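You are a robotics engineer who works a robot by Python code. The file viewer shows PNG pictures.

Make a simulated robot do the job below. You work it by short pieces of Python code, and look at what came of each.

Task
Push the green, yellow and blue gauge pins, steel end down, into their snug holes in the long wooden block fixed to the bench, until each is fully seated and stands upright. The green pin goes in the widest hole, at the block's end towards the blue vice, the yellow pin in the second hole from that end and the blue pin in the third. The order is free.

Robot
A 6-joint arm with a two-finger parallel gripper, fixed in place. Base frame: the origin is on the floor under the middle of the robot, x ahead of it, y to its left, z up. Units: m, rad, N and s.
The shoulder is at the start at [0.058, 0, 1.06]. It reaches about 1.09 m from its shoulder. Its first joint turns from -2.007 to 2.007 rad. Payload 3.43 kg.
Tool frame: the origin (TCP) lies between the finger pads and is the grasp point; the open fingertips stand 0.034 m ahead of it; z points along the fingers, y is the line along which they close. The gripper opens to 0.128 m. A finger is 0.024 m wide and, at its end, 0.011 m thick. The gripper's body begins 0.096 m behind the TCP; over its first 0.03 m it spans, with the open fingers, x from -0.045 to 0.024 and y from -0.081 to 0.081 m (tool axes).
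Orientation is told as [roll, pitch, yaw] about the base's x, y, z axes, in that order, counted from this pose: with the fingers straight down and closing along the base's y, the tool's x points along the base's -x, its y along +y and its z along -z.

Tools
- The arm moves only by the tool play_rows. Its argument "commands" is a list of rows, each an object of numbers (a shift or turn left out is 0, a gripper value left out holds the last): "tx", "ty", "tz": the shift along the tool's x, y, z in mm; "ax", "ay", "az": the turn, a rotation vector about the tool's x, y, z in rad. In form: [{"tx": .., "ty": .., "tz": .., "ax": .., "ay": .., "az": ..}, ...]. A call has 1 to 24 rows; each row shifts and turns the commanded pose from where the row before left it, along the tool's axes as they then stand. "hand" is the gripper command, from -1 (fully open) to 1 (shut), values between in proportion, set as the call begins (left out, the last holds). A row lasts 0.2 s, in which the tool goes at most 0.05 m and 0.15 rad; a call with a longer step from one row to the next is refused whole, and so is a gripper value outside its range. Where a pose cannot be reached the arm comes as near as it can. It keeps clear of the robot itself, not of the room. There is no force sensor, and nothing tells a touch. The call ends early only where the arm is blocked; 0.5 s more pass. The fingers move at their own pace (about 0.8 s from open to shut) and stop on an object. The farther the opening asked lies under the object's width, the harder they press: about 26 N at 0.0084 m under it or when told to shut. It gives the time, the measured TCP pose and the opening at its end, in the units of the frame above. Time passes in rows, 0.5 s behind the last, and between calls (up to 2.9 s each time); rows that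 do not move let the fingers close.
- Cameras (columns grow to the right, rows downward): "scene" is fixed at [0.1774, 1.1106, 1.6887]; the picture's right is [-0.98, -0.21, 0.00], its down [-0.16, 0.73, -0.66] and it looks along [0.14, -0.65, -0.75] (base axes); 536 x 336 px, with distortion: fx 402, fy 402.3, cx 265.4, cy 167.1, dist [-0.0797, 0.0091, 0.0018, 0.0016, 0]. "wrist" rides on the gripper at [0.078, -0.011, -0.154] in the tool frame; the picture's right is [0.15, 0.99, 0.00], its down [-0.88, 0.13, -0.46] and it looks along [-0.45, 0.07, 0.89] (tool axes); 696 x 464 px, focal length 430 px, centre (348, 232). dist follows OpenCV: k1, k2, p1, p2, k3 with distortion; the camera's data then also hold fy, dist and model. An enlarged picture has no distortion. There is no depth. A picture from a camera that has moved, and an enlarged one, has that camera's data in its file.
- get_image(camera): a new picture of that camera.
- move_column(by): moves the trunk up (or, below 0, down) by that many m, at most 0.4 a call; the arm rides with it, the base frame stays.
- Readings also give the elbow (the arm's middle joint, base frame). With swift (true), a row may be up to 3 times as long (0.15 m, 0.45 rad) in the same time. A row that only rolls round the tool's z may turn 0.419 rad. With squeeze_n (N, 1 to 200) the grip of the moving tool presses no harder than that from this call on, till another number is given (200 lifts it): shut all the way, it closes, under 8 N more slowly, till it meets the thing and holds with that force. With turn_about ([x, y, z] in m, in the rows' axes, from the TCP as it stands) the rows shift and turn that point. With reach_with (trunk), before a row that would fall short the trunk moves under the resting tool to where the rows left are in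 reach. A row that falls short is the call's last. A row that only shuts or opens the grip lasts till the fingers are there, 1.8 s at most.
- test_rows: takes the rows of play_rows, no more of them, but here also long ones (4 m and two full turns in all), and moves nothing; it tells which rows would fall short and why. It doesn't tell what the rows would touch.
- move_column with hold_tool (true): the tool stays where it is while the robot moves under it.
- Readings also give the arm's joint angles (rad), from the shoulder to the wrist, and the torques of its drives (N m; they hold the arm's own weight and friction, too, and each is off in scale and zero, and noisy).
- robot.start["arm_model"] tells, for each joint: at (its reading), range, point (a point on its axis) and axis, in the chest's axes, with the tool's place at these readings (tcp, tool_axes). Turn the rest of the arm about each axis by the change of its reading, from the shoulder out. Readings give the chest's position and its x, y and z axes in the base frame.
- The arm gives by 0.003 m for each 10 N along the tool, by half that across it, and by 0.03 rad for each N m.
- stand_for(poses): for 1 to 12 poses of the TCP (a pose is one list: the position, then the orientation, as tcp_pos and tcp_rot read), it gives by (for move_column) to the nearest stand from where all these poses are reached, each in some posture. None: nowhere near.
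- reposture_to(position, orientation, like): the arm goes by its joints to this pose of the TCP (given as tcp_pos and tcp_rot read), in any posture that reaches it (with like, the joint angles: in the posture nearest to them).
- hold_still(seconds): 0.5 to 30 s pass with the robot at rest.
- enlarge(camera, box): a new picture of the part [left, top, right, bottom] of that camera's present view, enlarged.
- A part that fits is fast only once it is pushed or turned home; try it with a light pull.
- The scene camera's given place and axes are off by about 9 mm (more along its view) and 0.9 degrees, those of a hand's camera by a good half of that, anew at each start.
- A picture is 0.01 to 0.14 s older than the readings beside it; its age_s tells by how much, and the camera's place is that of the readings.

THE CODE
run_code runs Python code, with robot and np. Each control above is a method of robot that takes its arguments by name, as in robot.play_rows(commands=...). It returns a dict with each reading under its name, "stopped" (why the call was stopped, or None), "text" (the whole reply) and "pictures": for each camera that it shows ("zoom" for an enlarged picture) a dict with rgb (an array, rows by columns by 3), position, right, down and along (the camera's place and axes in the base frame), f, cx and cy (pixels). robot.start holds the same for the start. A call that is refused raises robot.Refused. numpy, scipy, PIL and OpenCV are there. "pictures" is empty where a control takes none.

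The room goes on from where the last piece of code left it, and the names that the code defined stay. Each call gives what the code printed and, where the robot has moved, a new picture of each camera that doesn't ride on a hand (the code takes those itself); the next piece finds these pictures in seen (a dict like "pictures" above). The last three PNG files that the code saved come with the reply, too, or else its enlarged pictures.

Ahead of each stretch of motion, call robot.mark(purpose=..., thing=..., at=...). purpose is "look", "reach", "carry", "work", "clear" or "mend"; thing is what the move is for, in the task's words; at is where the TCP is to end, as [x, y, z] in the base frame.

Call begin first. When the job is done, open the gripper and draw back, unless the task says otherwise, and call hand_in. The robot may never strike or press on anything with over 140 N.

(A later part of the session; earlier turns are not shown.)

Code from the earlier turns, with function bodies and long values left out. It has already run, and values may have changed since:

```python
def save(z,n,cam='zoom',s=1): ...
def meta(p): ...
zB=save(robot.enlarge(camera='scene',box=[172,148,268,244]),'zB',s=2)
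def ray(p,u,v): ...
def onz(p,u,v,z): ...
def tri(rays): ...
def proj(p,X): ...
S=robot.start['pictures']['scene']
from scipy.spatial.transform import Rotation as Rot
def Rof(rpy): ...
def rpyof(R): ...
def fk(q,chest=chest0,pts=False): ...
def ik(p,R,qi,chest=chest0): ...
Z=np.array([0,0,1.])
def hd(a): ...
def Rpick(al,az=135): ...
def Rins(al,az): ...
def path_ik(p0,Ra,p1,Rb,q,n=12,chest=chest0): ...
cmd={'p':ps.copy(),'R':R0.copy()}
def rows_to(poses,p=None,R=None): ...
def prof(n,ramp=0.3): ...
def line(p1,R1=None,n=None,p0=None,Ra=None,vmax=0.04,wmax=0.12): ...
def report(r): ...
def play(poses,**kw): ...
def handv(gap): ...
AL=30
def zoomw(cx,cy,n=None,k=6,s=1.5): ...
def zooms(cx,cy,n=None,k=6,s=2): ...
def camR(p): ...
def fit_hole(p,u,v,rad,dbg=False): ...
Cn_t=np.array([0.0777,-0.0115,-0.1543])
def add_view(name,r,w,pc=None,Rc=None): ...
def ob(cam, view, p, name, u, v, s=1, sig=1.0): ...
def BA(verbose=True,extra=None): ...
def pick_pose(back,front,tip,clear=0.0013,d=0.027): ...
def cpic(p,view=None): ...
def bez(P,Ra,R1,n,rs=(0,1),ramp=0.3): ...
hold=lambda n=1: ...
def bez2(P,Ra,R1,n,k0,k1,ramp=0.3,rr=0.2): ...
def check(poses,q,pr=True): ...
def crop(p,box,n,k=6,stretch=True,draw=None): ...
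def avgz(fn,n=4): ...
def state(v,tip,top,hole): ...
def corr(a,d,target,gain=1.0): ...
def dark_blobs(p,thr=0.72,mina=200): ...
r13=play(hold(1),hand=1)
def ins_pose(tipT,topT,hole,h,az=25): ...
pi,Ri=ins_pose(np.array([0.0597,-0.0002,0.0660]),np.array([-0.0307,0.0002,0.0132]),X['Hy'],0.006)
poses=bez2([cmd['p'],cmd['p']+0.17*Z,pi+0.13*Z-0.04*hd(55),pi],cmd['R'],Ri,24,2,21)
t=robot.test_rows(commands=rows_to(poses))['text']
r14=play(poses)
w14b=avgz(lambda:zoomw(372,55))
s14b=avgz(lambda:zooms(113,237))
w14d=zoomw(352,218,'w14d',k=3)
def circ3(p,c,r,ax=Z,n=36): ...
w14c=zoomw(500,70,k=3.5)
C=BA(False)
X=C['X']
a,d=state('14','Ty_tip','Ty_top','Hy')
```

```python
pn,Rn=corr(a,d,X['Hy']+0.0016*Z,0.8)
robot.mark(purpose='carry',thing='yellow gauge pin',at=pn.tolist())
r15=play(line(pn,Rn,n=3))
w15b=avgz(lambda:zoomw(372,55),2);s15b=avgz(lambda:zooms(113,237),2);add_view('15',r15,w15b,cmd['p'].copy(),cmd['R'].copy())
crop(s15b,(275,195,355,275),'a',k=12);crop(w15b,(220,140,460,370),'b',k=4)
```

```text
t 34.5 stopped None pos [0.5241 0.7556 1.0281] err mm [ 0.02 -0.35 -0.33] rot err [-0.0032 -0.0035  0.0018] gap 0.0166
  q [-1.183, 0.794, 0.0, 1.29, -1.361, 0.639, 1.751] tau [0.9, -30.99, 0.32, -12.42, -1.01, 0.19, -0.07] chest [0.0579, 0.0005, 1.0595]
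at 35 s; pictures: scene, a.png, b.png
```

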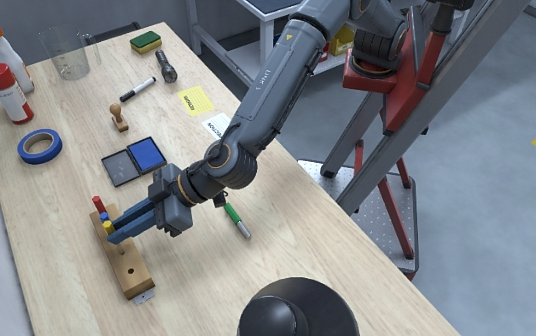

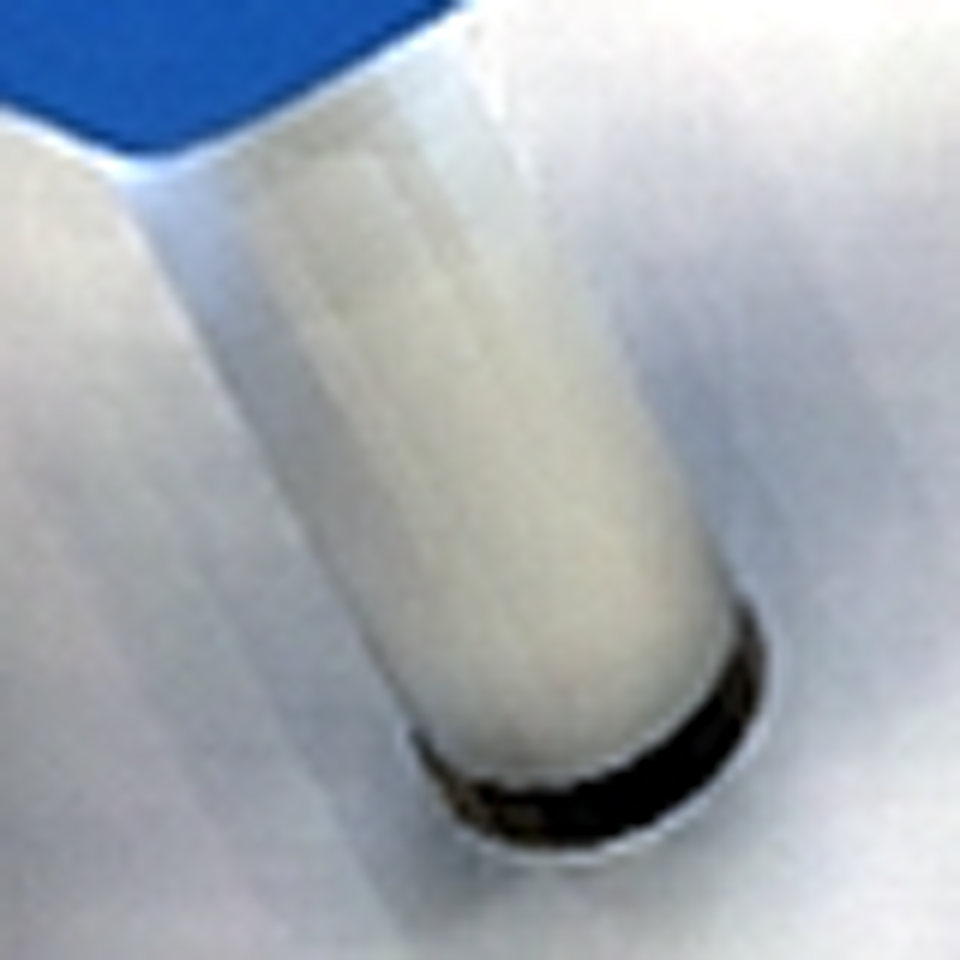

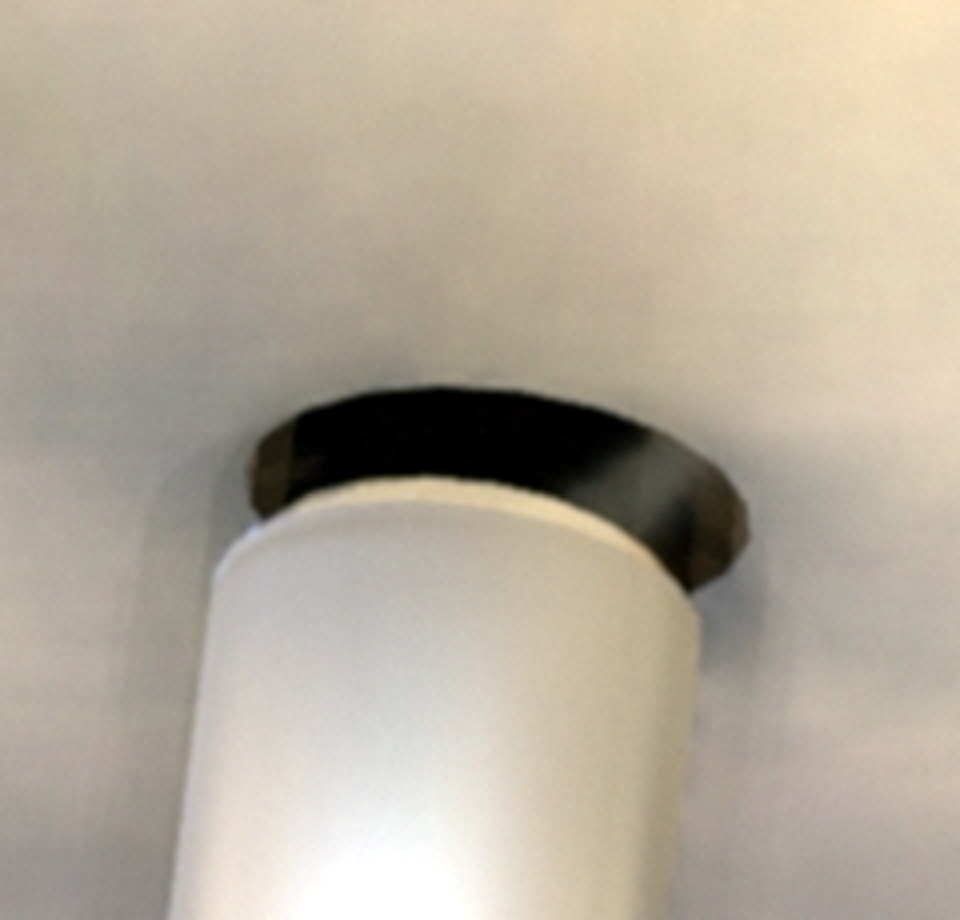

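```python
ob('w','15',w15b,'Hy',344.5,266,1,0.7);ob('w','15',w15b,'Ty_tip',333.9,290.3,1,1);ob('s','15',s15b,'Ty_tip',322.25,248.6,1,0.3)
C=BA(False);X=C['X']
a,d=state('15','Ty_tip','Ty_top','Hy');print('along heading, lateral',(a-X['Hy'])@hd(25)*1000,(a-X['Hy'])@hd(115)*1000)
assert np.linalg.norm((a-X['Hy'])[:2])<0.001
tg=X['Hy']+0.0012*Z;tg[:2]+=0.15*(a-X['Hy'])[:2]
pn,Rn=corr(a,d,tg,0.0)
robot.mark(purpose='work',thing='yellow gauge pin',at=(pn-0.0065*Z).tolist())
r16=play([(pn,Rn),(pn-0.001*Z,Rn),(pn-0.0025*Z,Rn),(pn-0.0045*Z,Rn),(pn-0.0065*Z,Rn)])
w16b=avgz(lambda:zoomw(372,55),2);s16b=avgz(lambda:zooms(113,237),2)
crop(s16b,(190,10,390,290),'a',k=3);crop(w16b,(220,200,460,430),'b',k=3)
w16=save(robot.get_image(camera='wrist'),'w16','wrist',s=1.5)
```

```text
tip-hole mm [ 0.38 -0.49  2.06] axis [0.0001 0.0016 1.    ] len 0.10473740819147237 view-cmd [ 0.16 -0.75 -0.03] [-0.0017 -0.0022  0.0011]
along heading, lateral 0.14216044322539928 -0.6040246971119766
t 35.7 stopped None pos [0.5233 0.7553 1.0262] err mm [-0.46 -1.06  5.13] rot err [-0.0027 -0.0142 -0.0022] gap 0.0166
  q [-1.187, 0.801, 0.0, 1.288, -1.381, 0.646, 1.768] tau [-0.3, -21.85, 0.2, -7.34, 0.31, -0.76, 0.07] chest [0.0576, -0.0, 1.0596]
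at 36 s; pictures: scene, a.png, b.png, w16.png
```

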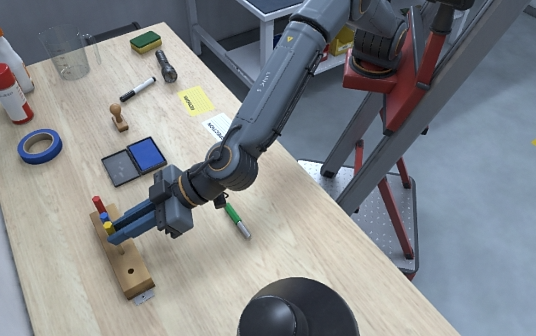

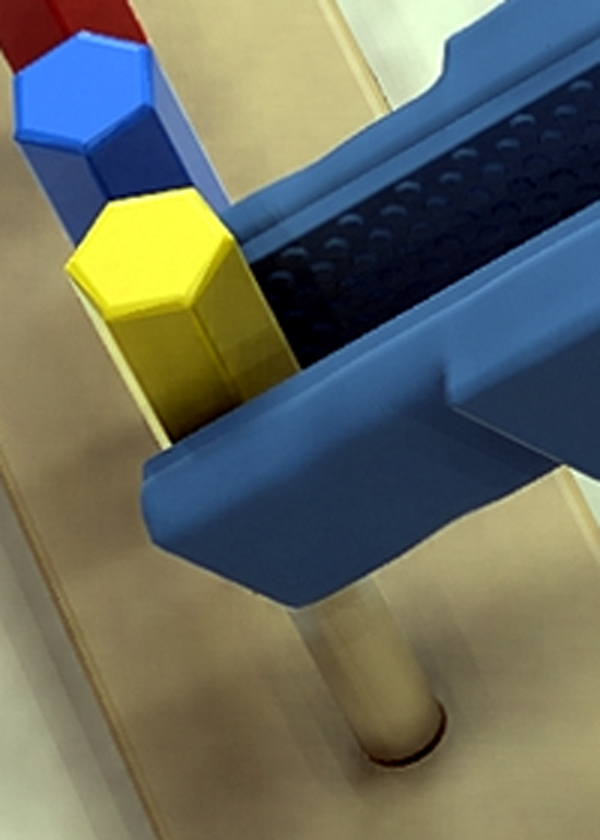

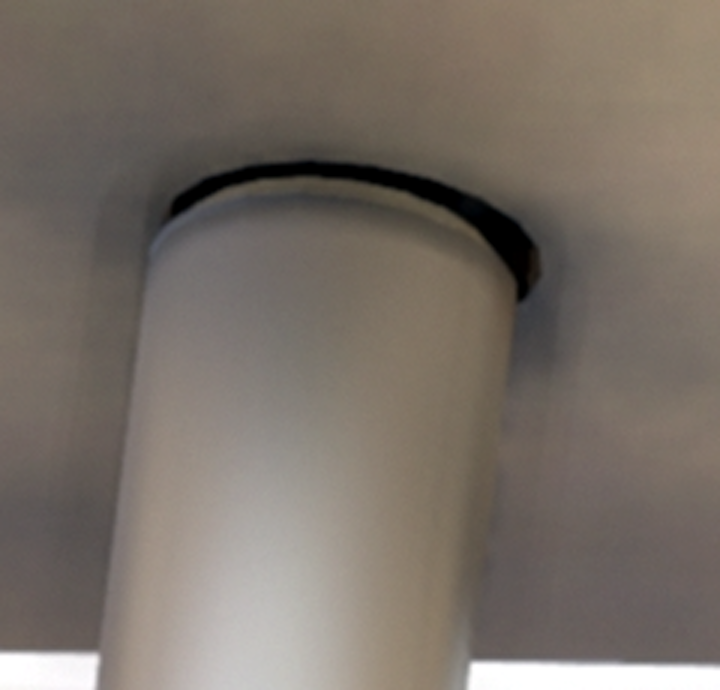

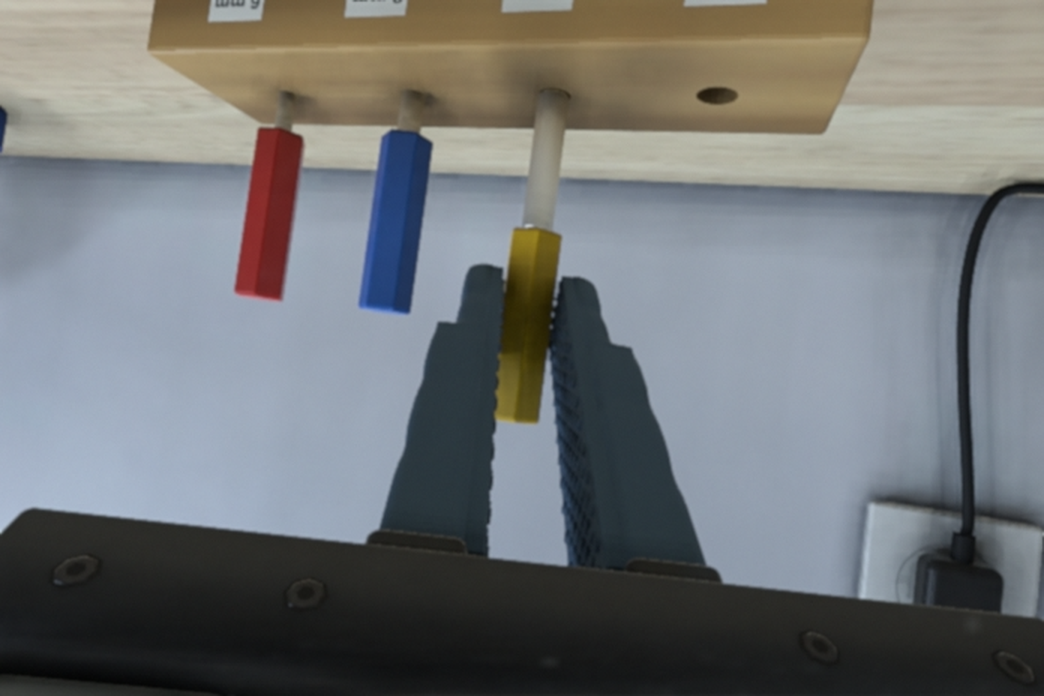

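```python
crop(s16b,(275,195,355,275),'a',k=12);crop(w16b,(250,230,420,340),'b',k=6)
```

```text
at 36 s; pictures: a.png, b.png
```

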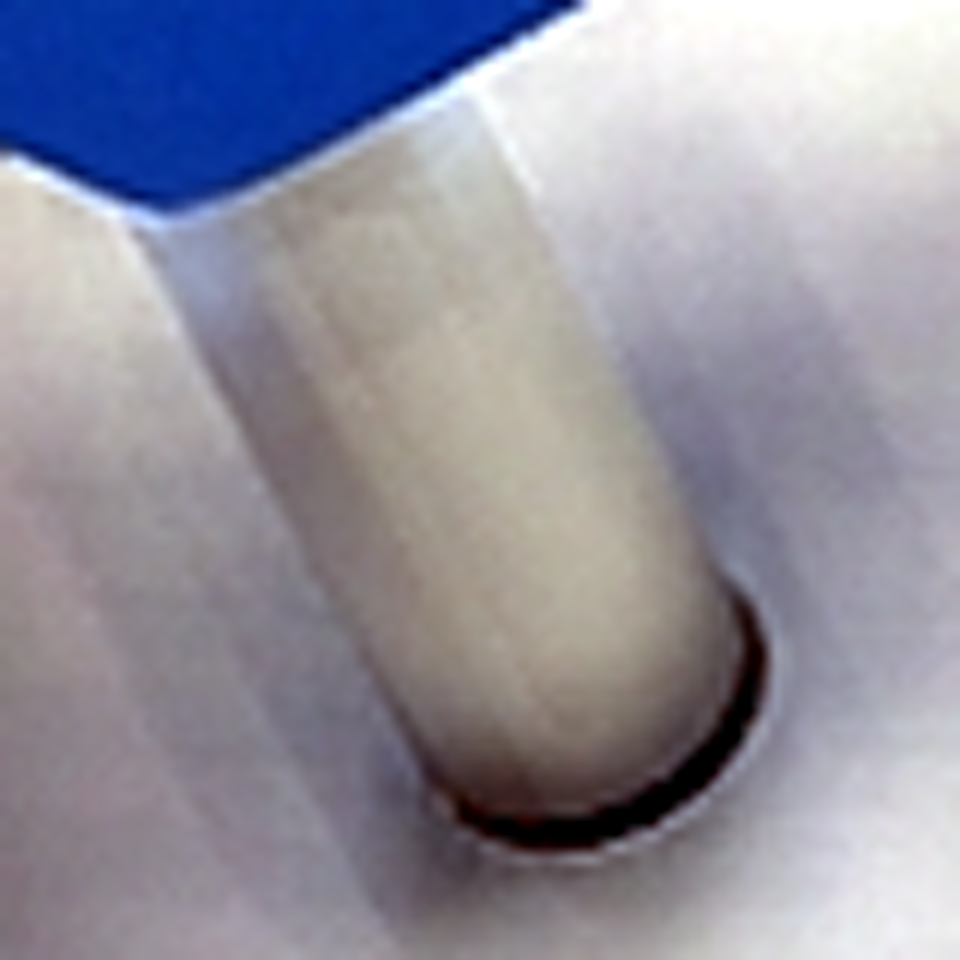

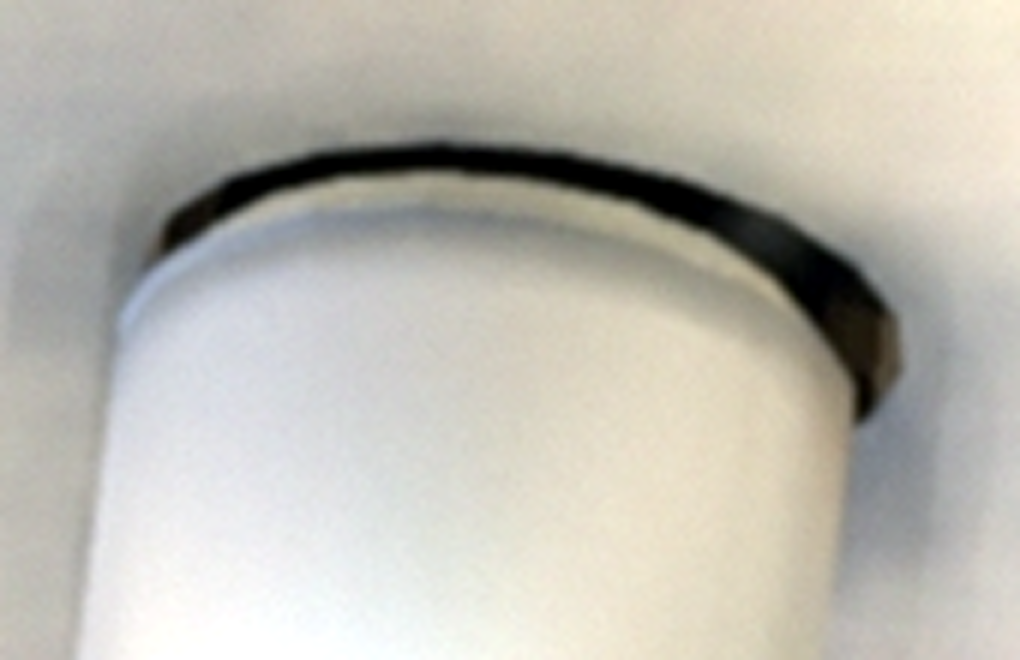

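```python
pn=cmd['p']+0.0042*Z+0.0005*hd(130)
robot.mark(purpose='mend',thing='yellow gauge pin',at=pn.tolist())
r17=play([(cmd['p']+0.003*Z+0.0002*hd(130),cmd['R']),(pn,cmd['R'])])
w17b=avgz(lambda:zoomw(372,55),2);s17b=avgz(lambda:zooms(113,237),2)
crop(s17b,(275,195,355,275),'a',k=12);crop(w17b,(250,230,420,340),'b',k=6)
```

```text
t 36.3 stopped None pos [0.5235 0.7553 1.0263] err mm [ 0.07 -1.44  1.03] rot err [-0.0029 -0.0089  0.0003] gap 0.0166
  q [-1.185, 0.799, 0.0, 1.29, -1.377, 0.644, 1.766] tau [0.37, -27.87, 0.41, -10.26, -0.28, -0.29, 0.02] chest [0.0578, 0.0003, 1.0595]
at 36 s; pictures: scene, a.png, b.png
```

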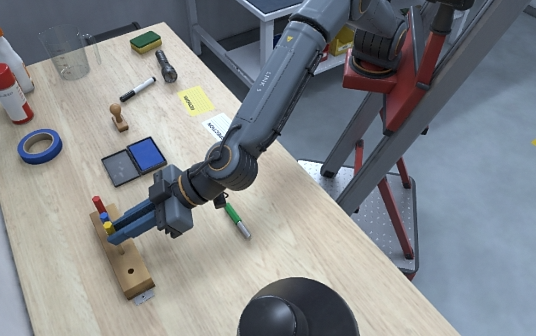

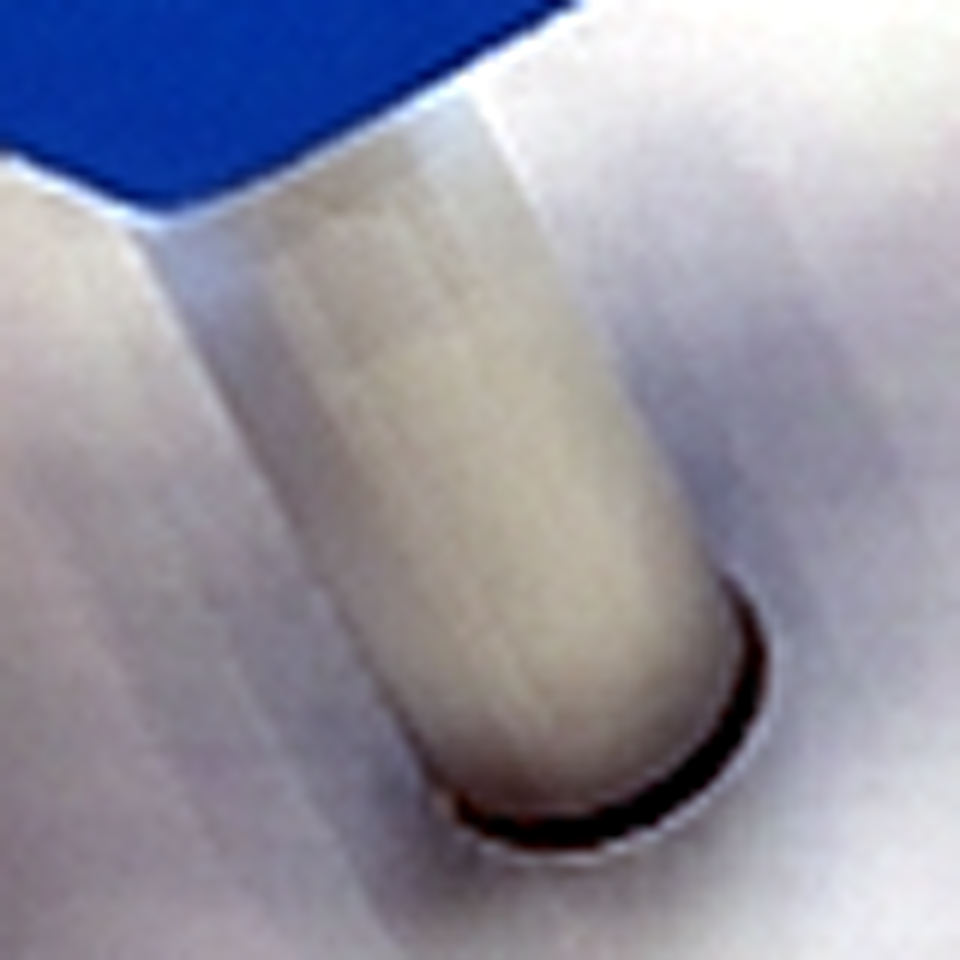

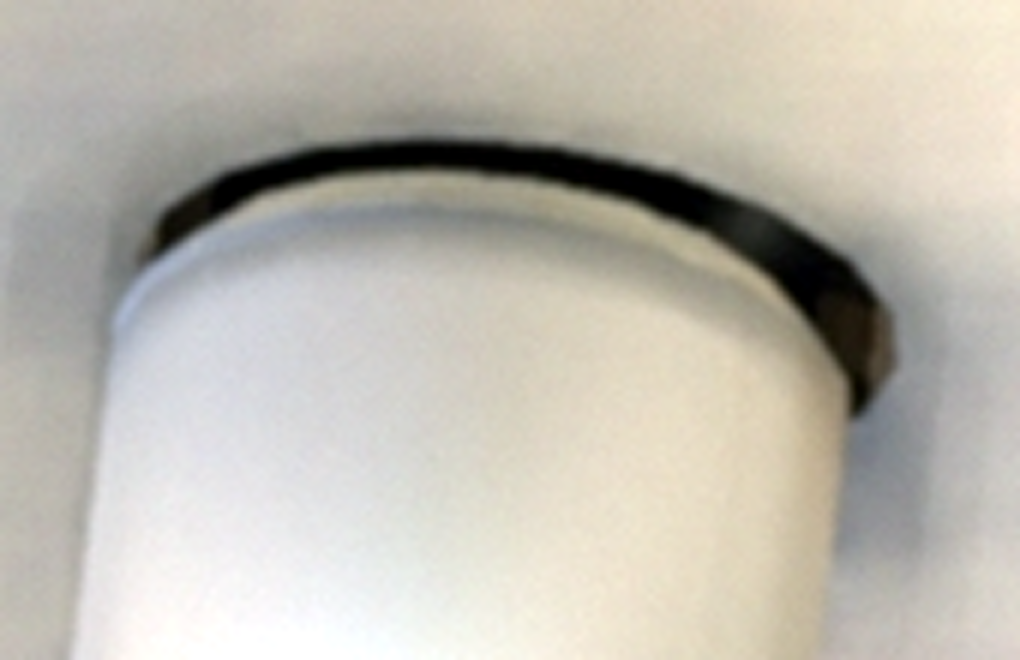

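```python
pn=cmd['p']+0.0017*Z
robot.mark(purpose='mend',thing='yellow gauge pin',at=pn.tolist())
r18=play([(pn,cmd['R'])])
w18b=avgz(lambda:zoomw(372,55),2);s18b=avgz(lambda:zooms(113,237),2)
crop(s18b,(275,195,355,275),'a',k=12);crop(w18b,(250,230,420,340),'b',k=6)
```

```text
t 36.7 stopped None pos [0.5231 0.7554 1.026 ] err mm [-0.33 -1.34 -0.97] rot err [-0.0015 -0.0071  0.0038] gap 0.0166
  q [-1.185, 0.798, 0.0, 1.292, -1.374, 0.642, 1.765] tau [0.13, -31.4, 0.44, -12.26, -0.77, 0.03, 0.02] chest [0.0579, 0.0005, 1.0595]
at 37 s; pictures: scene, a.png, b.png
```

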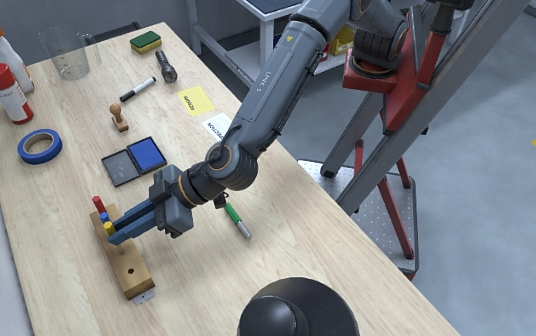

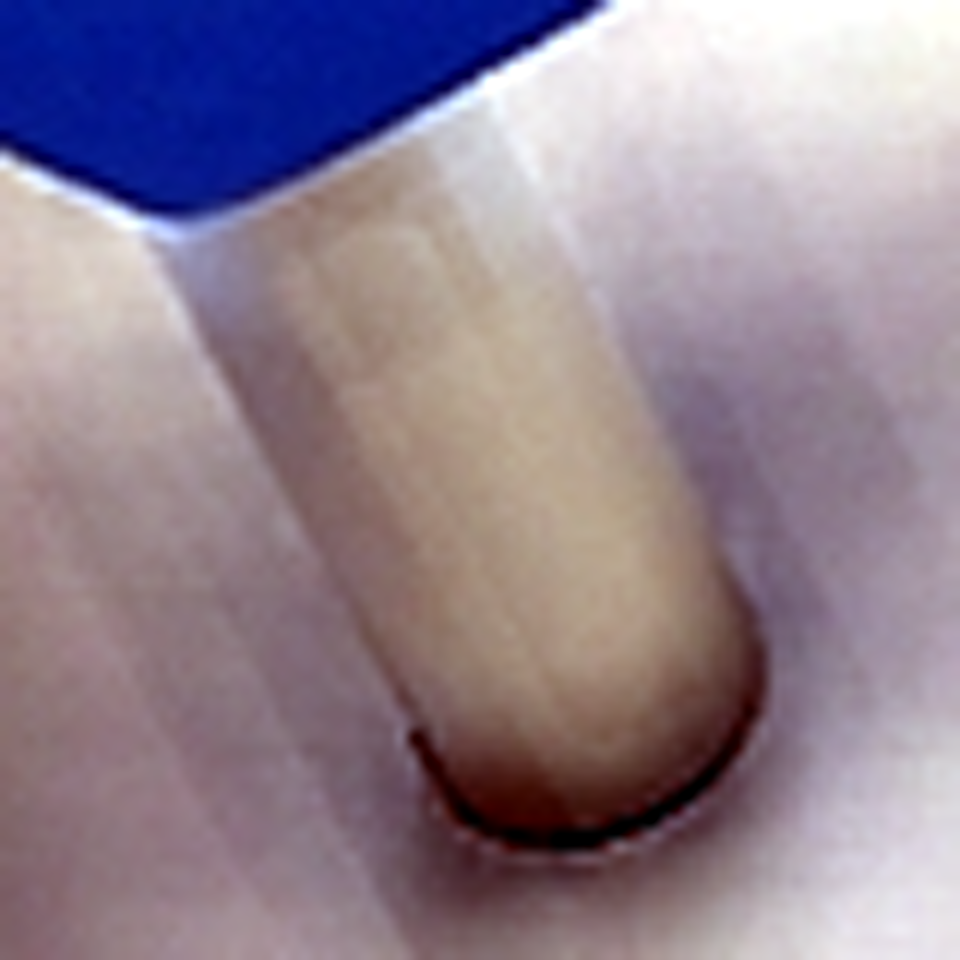

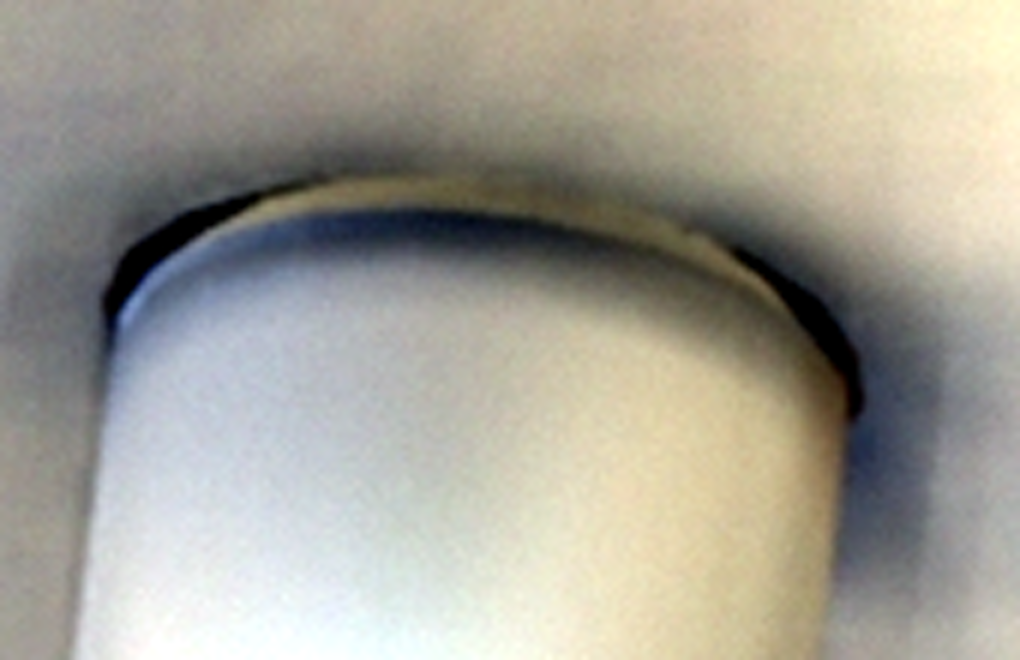

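```python
pn=cmd['p']+0.0001*hd(45);Rn=cmd['R']
robot.mark(purpose='work',thing='yellow gauge pin',at=(pn-0.005*Z).tolist())
r19=play([(pn-0.001*Z,Rn),(pn-0.003*Z,Rn),(pn-0.005*Z,Rn)])
w19b=avgz(lambda:zoomw(372,55),2)
crop(w19b,(220,200,460,430),'b',k=3)
```

```text
t 37.6 stopped None pos [0.5226 0.7554 1.0234] err mm [-0.9  -1.42  1.43] rot err [-0.0027 -0.0033  0.0036] gap 0.0166
  q [-1.185, 0.803, 0.0, 1.29, -1.374, 0.639, 1.766] tau [0.39, -30.84, -0.14, -12.06, -0.99, 0.03, 0.03] chest [0.0579, 0.0005, 1.0595]
at 38 s; pictures: scene, b.png
```

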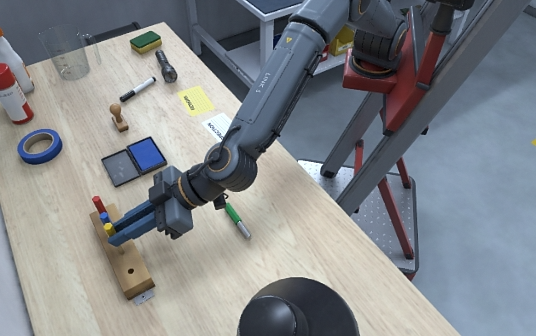

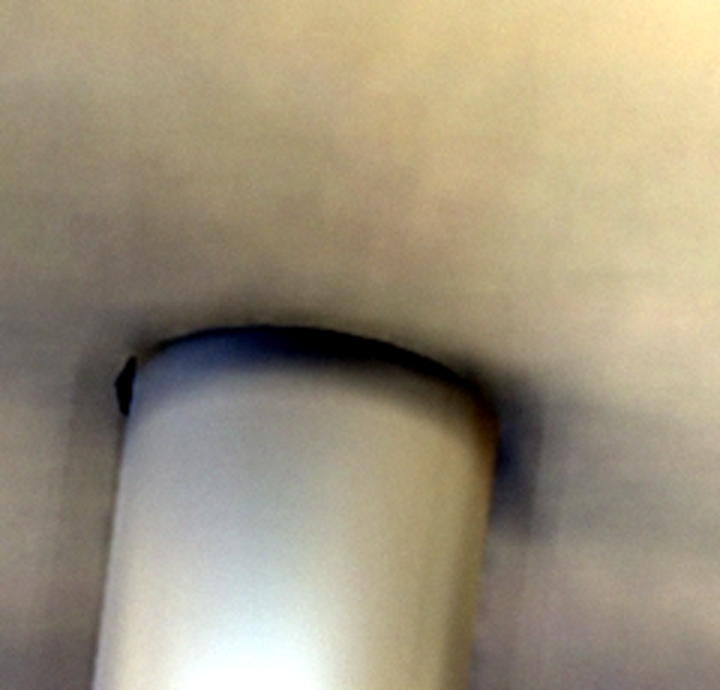

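```python
pn=cmd['p'].copy();pn[2]=0.9928
robot.mark(purpose='work',thing='yellow gauge pin',at=pn.tolist())
r20=play(line(pn,n=9))
w20=save(robot.get_image(camera='wrist'),'w20','wrist',s=1.5)
w20a=zoomw(280,205,'w20a',k=2.2);s20=zooms(110,230,'s20',k=5)
```

```text
t 39.4 stopped None pos [0.5236 0.7568 0.9966] err mm [ 0.1  -0.02  3.8 ] rot err [-0.0021 -0.0107  0.0033] gap 0.0166
  q [-1.187, 0.834, 0.0, 1.304, -1.442, 0.637, 1.847] tau [-0.54, -26.01, 0.29, -9.01, -0.17, -0.48, 0.03] chest [0.0577, 0.0002, 1.0596]
at 39 s; pictures: scene, w20.png, w20a.png, s20.png
```

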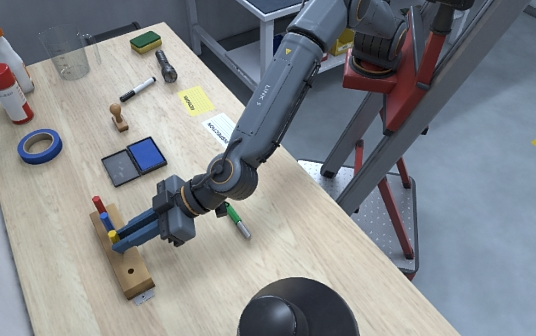

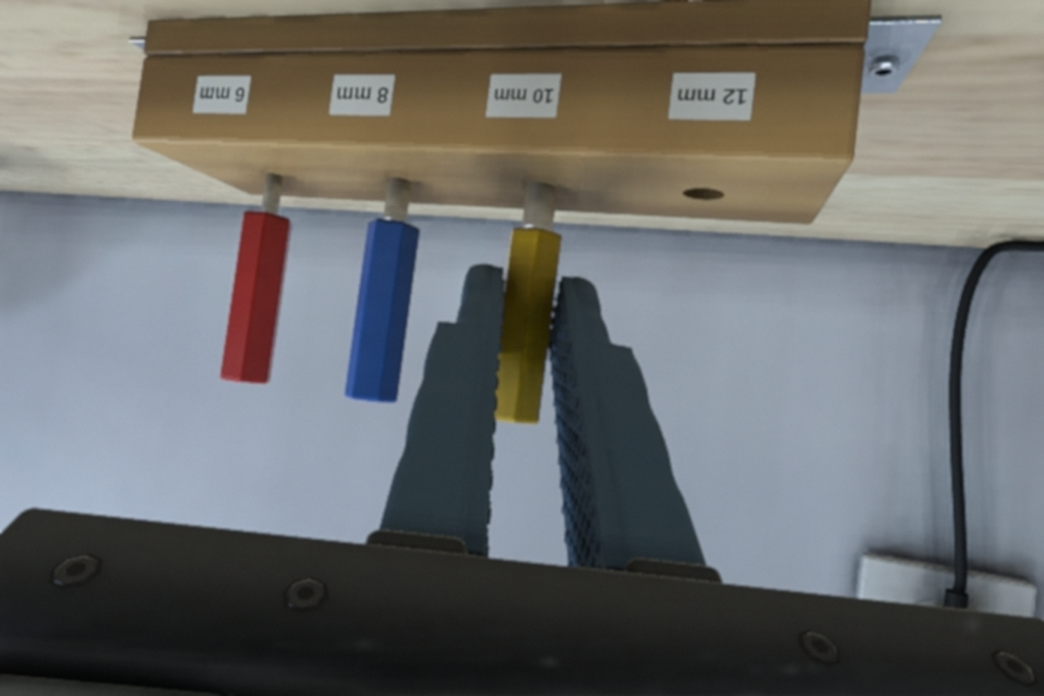

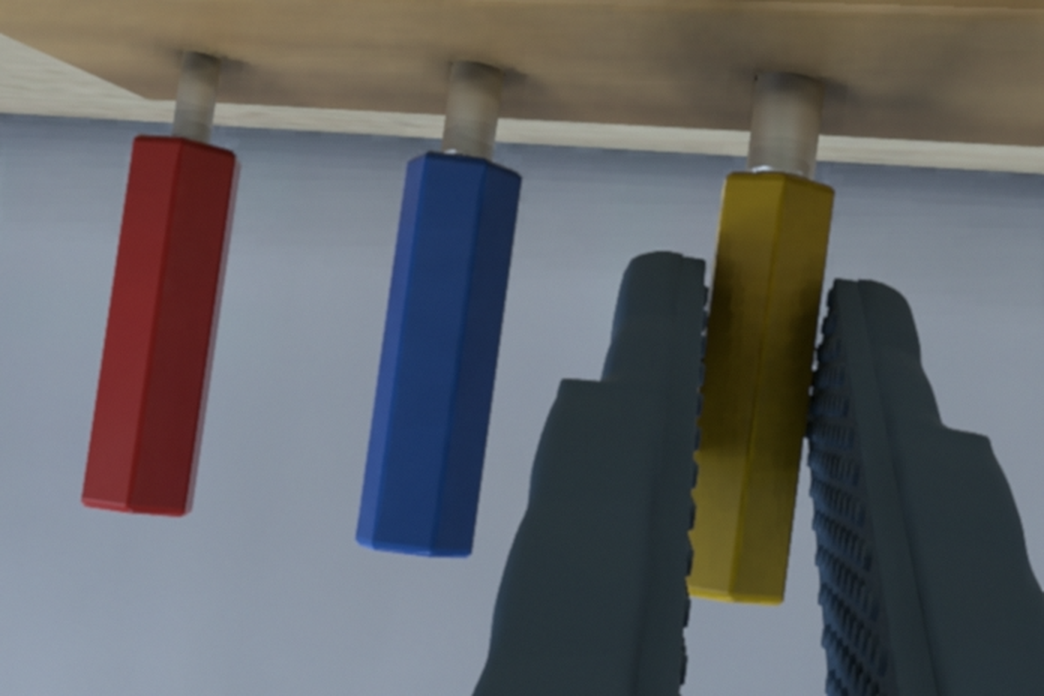

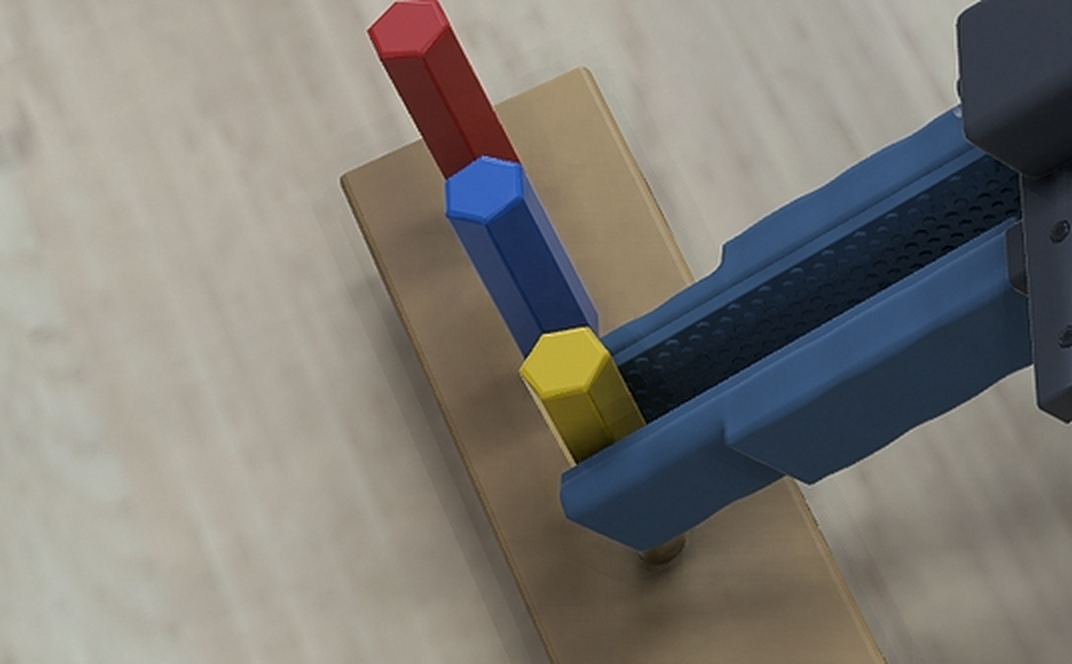

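```python
grf=onz(cpic(zB),667/2,506/2,0.9175);print(grf,np.linalg.norm(grf-X['grb']))
pg,Rg=pick_pose(X['grb'],grf,X['gtip'],clear=0.0014);print(pg)
robot.mark(purpose='clear',thing='yellow gauge pin',at=(cmd['p']+0.0025*Z).tolist())
r21=play([(cmd['p']+0.0025*Z,cmd['R'])]*3,hand=handv(0.038))
assert r21['finger_gap']>0.033
pre=pg+0.03*Z
poses=bez2([cmd['p'],cmd['p']-0.10*hd(25)+0.08*Z,pre+0.12*Z,pre],cmd['R'],Rg,24,4,22)
q=np.array(r21['joint angles'])
for p,R in poses[::3]:
    q,e=ik(p,R,q);w=fk(q,pts=True)[2][5];print(p.round(3),'wrist',w.round(3),proj(cpic(S),w).round(),'cam',proj(cpic(S),p+R@Cn_t).round())
t=robot.test_rows(commands=rows_to(poses))['text'];print(t);assert 'every row' in t
robot.mark(purpose='reach',thing='green gauge pin',at=pg.tolist())
r22=play(poses)
w22=save(robot.get_image(camera='wrist'),'w22','wrist',s=1.5);add_view('22',r22,w22,cmd['p'].copy(),cmd['R'].copy())
w22a=zoomw(350,180,'w22a',k=1.9);s22=zooms(234,217,'s22')
```

```text
[0.3334 0.6264 0.9175] 0.06093244678114921
[0.3601 0.5985 0.937 ]
t 40.7 stopped None pos [0.5244 0.755  0.9976] err mm [ 0.9  -1.82  2.3 ] rot err [-0.0045 -0.003  -0.001 ] gap 0.0378
  q [-1.183, 0.833, 0.0, 1.3, -1.424, 0.632, 1.829] tau [1.04, -31.49, 0.37, -11.54, -0.84, 0.15, -0.08] chest [0.0579, 0.0004, 1.0595]
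[0.523 0.756 0.996] wrist [0.327 0.663 1.122] [233. 176.] cam [213. 213.]
[0.509 0.75  1.007] wrist [0.313 0.657 1.134] [240. 170.] cam [220. 208.]
[0.48  0.731 1.029] wrist [0.297 0.65  1.18 ] [250. 151.] cam [235. 196.]
[0.443 0.699 1.049] wrist [0.305 0.639 1.251] [245. 116.] cam [251. 173.]
[0.406 0.66  1.056] wrist [0.332 0.609 1.29 ] [232.  82.] cam [258. 148.]
[0.376 0.621 1.038] wrist [0.373 0.564 1.282] [217.  67.] cam [254. 130.]
[0.362 0.601 0.998] wrist [0.426 0.524 1.228] [198.  76.] cam [236. 129.]
[0.36  0.599 0.972] wrist [0.449 0.51  1.189] [191.  87.] cam [226. 135.]
every row is in reach
t 45.9 stopped None pos [0.3609 0.598  0.9674] err mm [ 0.78 -0.48  0.43] rot err [-0.0004 -0.0004  0.0052] gap 0.0378
  q [-0.916, 0.597, 0.0, 1.564, 0.625, 1.005, 1.349] tau [0.44, -25.74, -0.18, -10.62, 0.35, 0.12, -0.04] chest [0.0579, 0.0005, 1.0595]
at 46 s; pictures: scene, w22.png, w22a.png, s22.png
```

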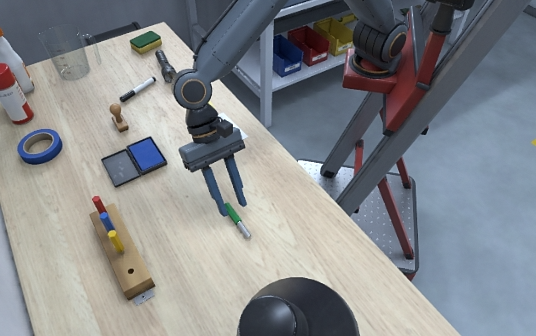

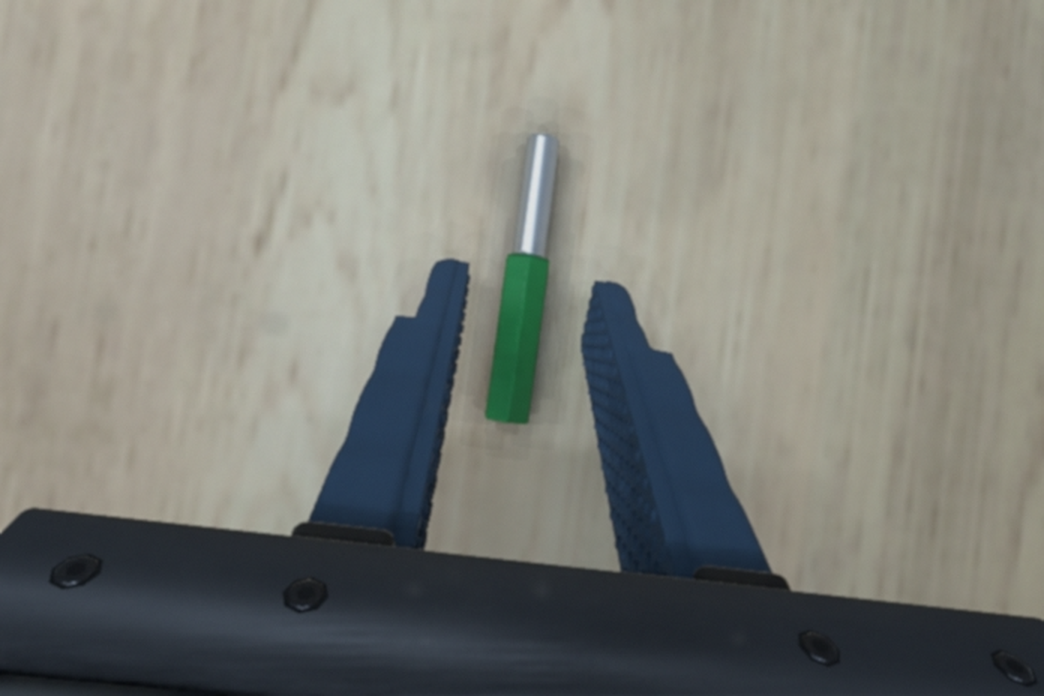

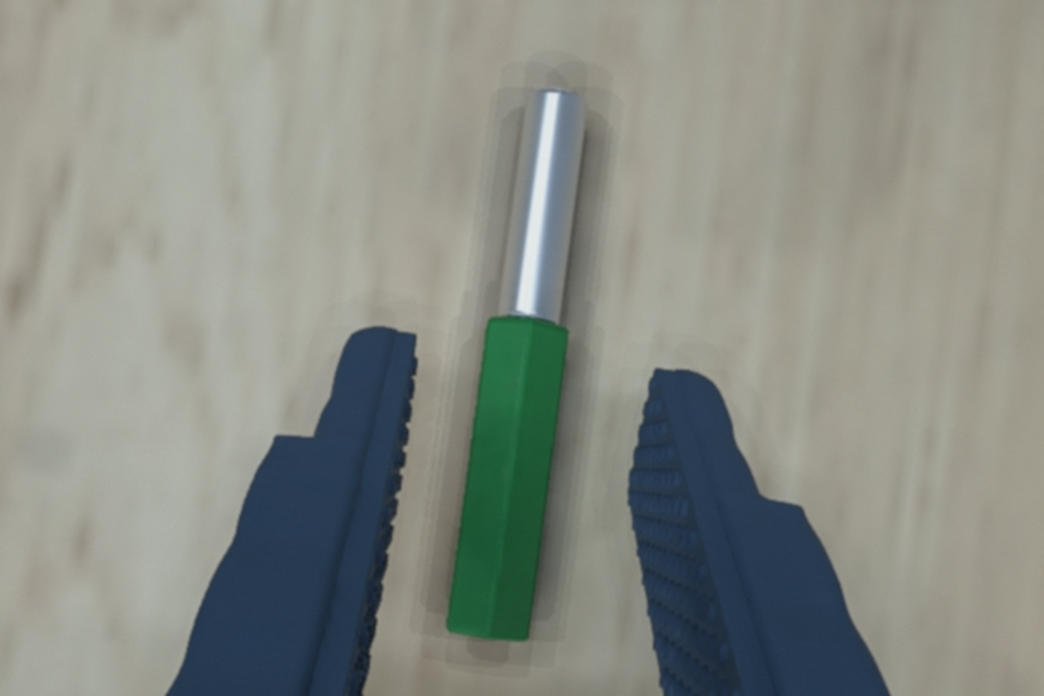

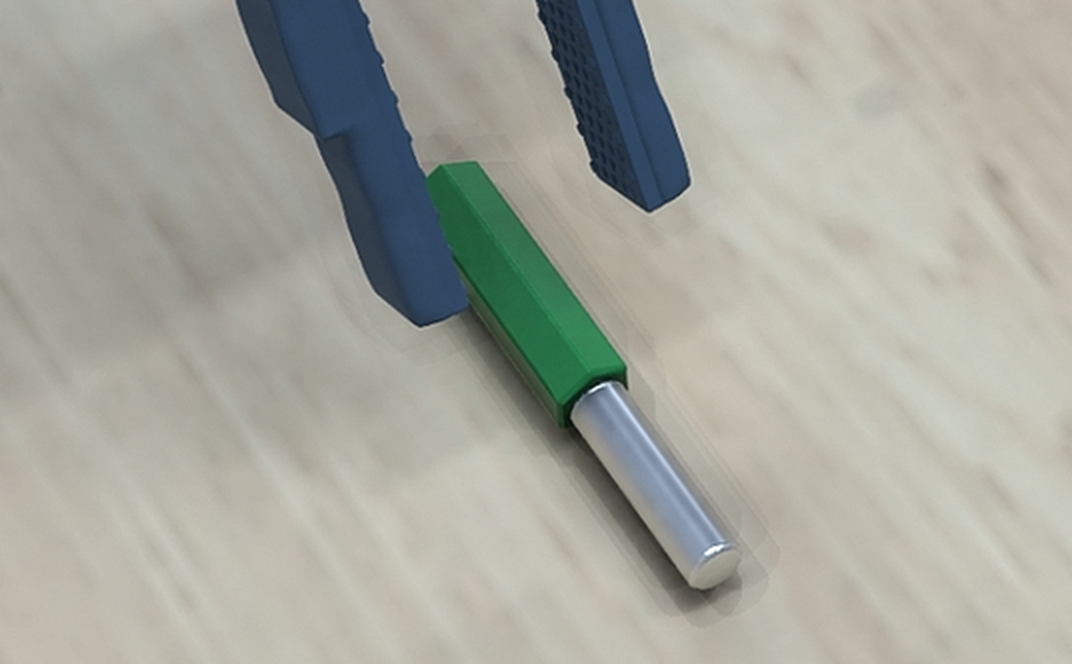

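```python
robot.mark(purpose='reach',thing='green gauge pin',at=pg.tolist())
r23=play(line(pg-0.0004*Z-0.0007*hd(135),Rg,n=4))
w23a=zoomw(355,170,'w23a',k=1.9)
g=w23a['rgb'].astype(int);m=(g[...,1]>g[...,0]+30)&(g[...,1]>g[...,2]+15);yy,xx=np.nonzero(m);print(xx.mean()*1.5,yy.mean()*1.5)
assert abs(xx.mean()*1.5-510)<25 and abs(yy.mean()*1.5-480)<35
r24=play(hold(1),hand=1)
w24a=zoomw(355,170,'w24a',k=1.9);s24=zooms(234,217,'s24')
```

```text
t 47.0 stopped None pos [0.3607 0.5969 0.9364] err mm [ 0.09 -1.09 -0.17] rot err [-0.0004 -0.0004  0.0052] gap 0.0378
  q [-0.915, 0.632, 0.0, 1.585, 0.648, 0.962, 1.307] tau [0.94, -26.91, 0.41, -10.61, 0.29, 0.04, -0.02] chest [0.0579, 0.0005, 1.0595]
509.11086598617055 492.2487323016135
t 47.8 stopped None pos [0.36   0.595  0.9369] err mm [-0.61 -2.99  0.33] rot err [-0.0024  0.0001  0.0022] gap 0.0166
  q [-0.915, 0.63, 0.0, 1.588, 0.649, 0.958, 1.312] tau [1.15, -25.97, 0.09, -11.29, 0.3, 0.14, -0.11] chest [0.0579, 0.0005, 1.0595]
at 48 s; pictures: scene, w23a.png, w24a.png, s24.png
```

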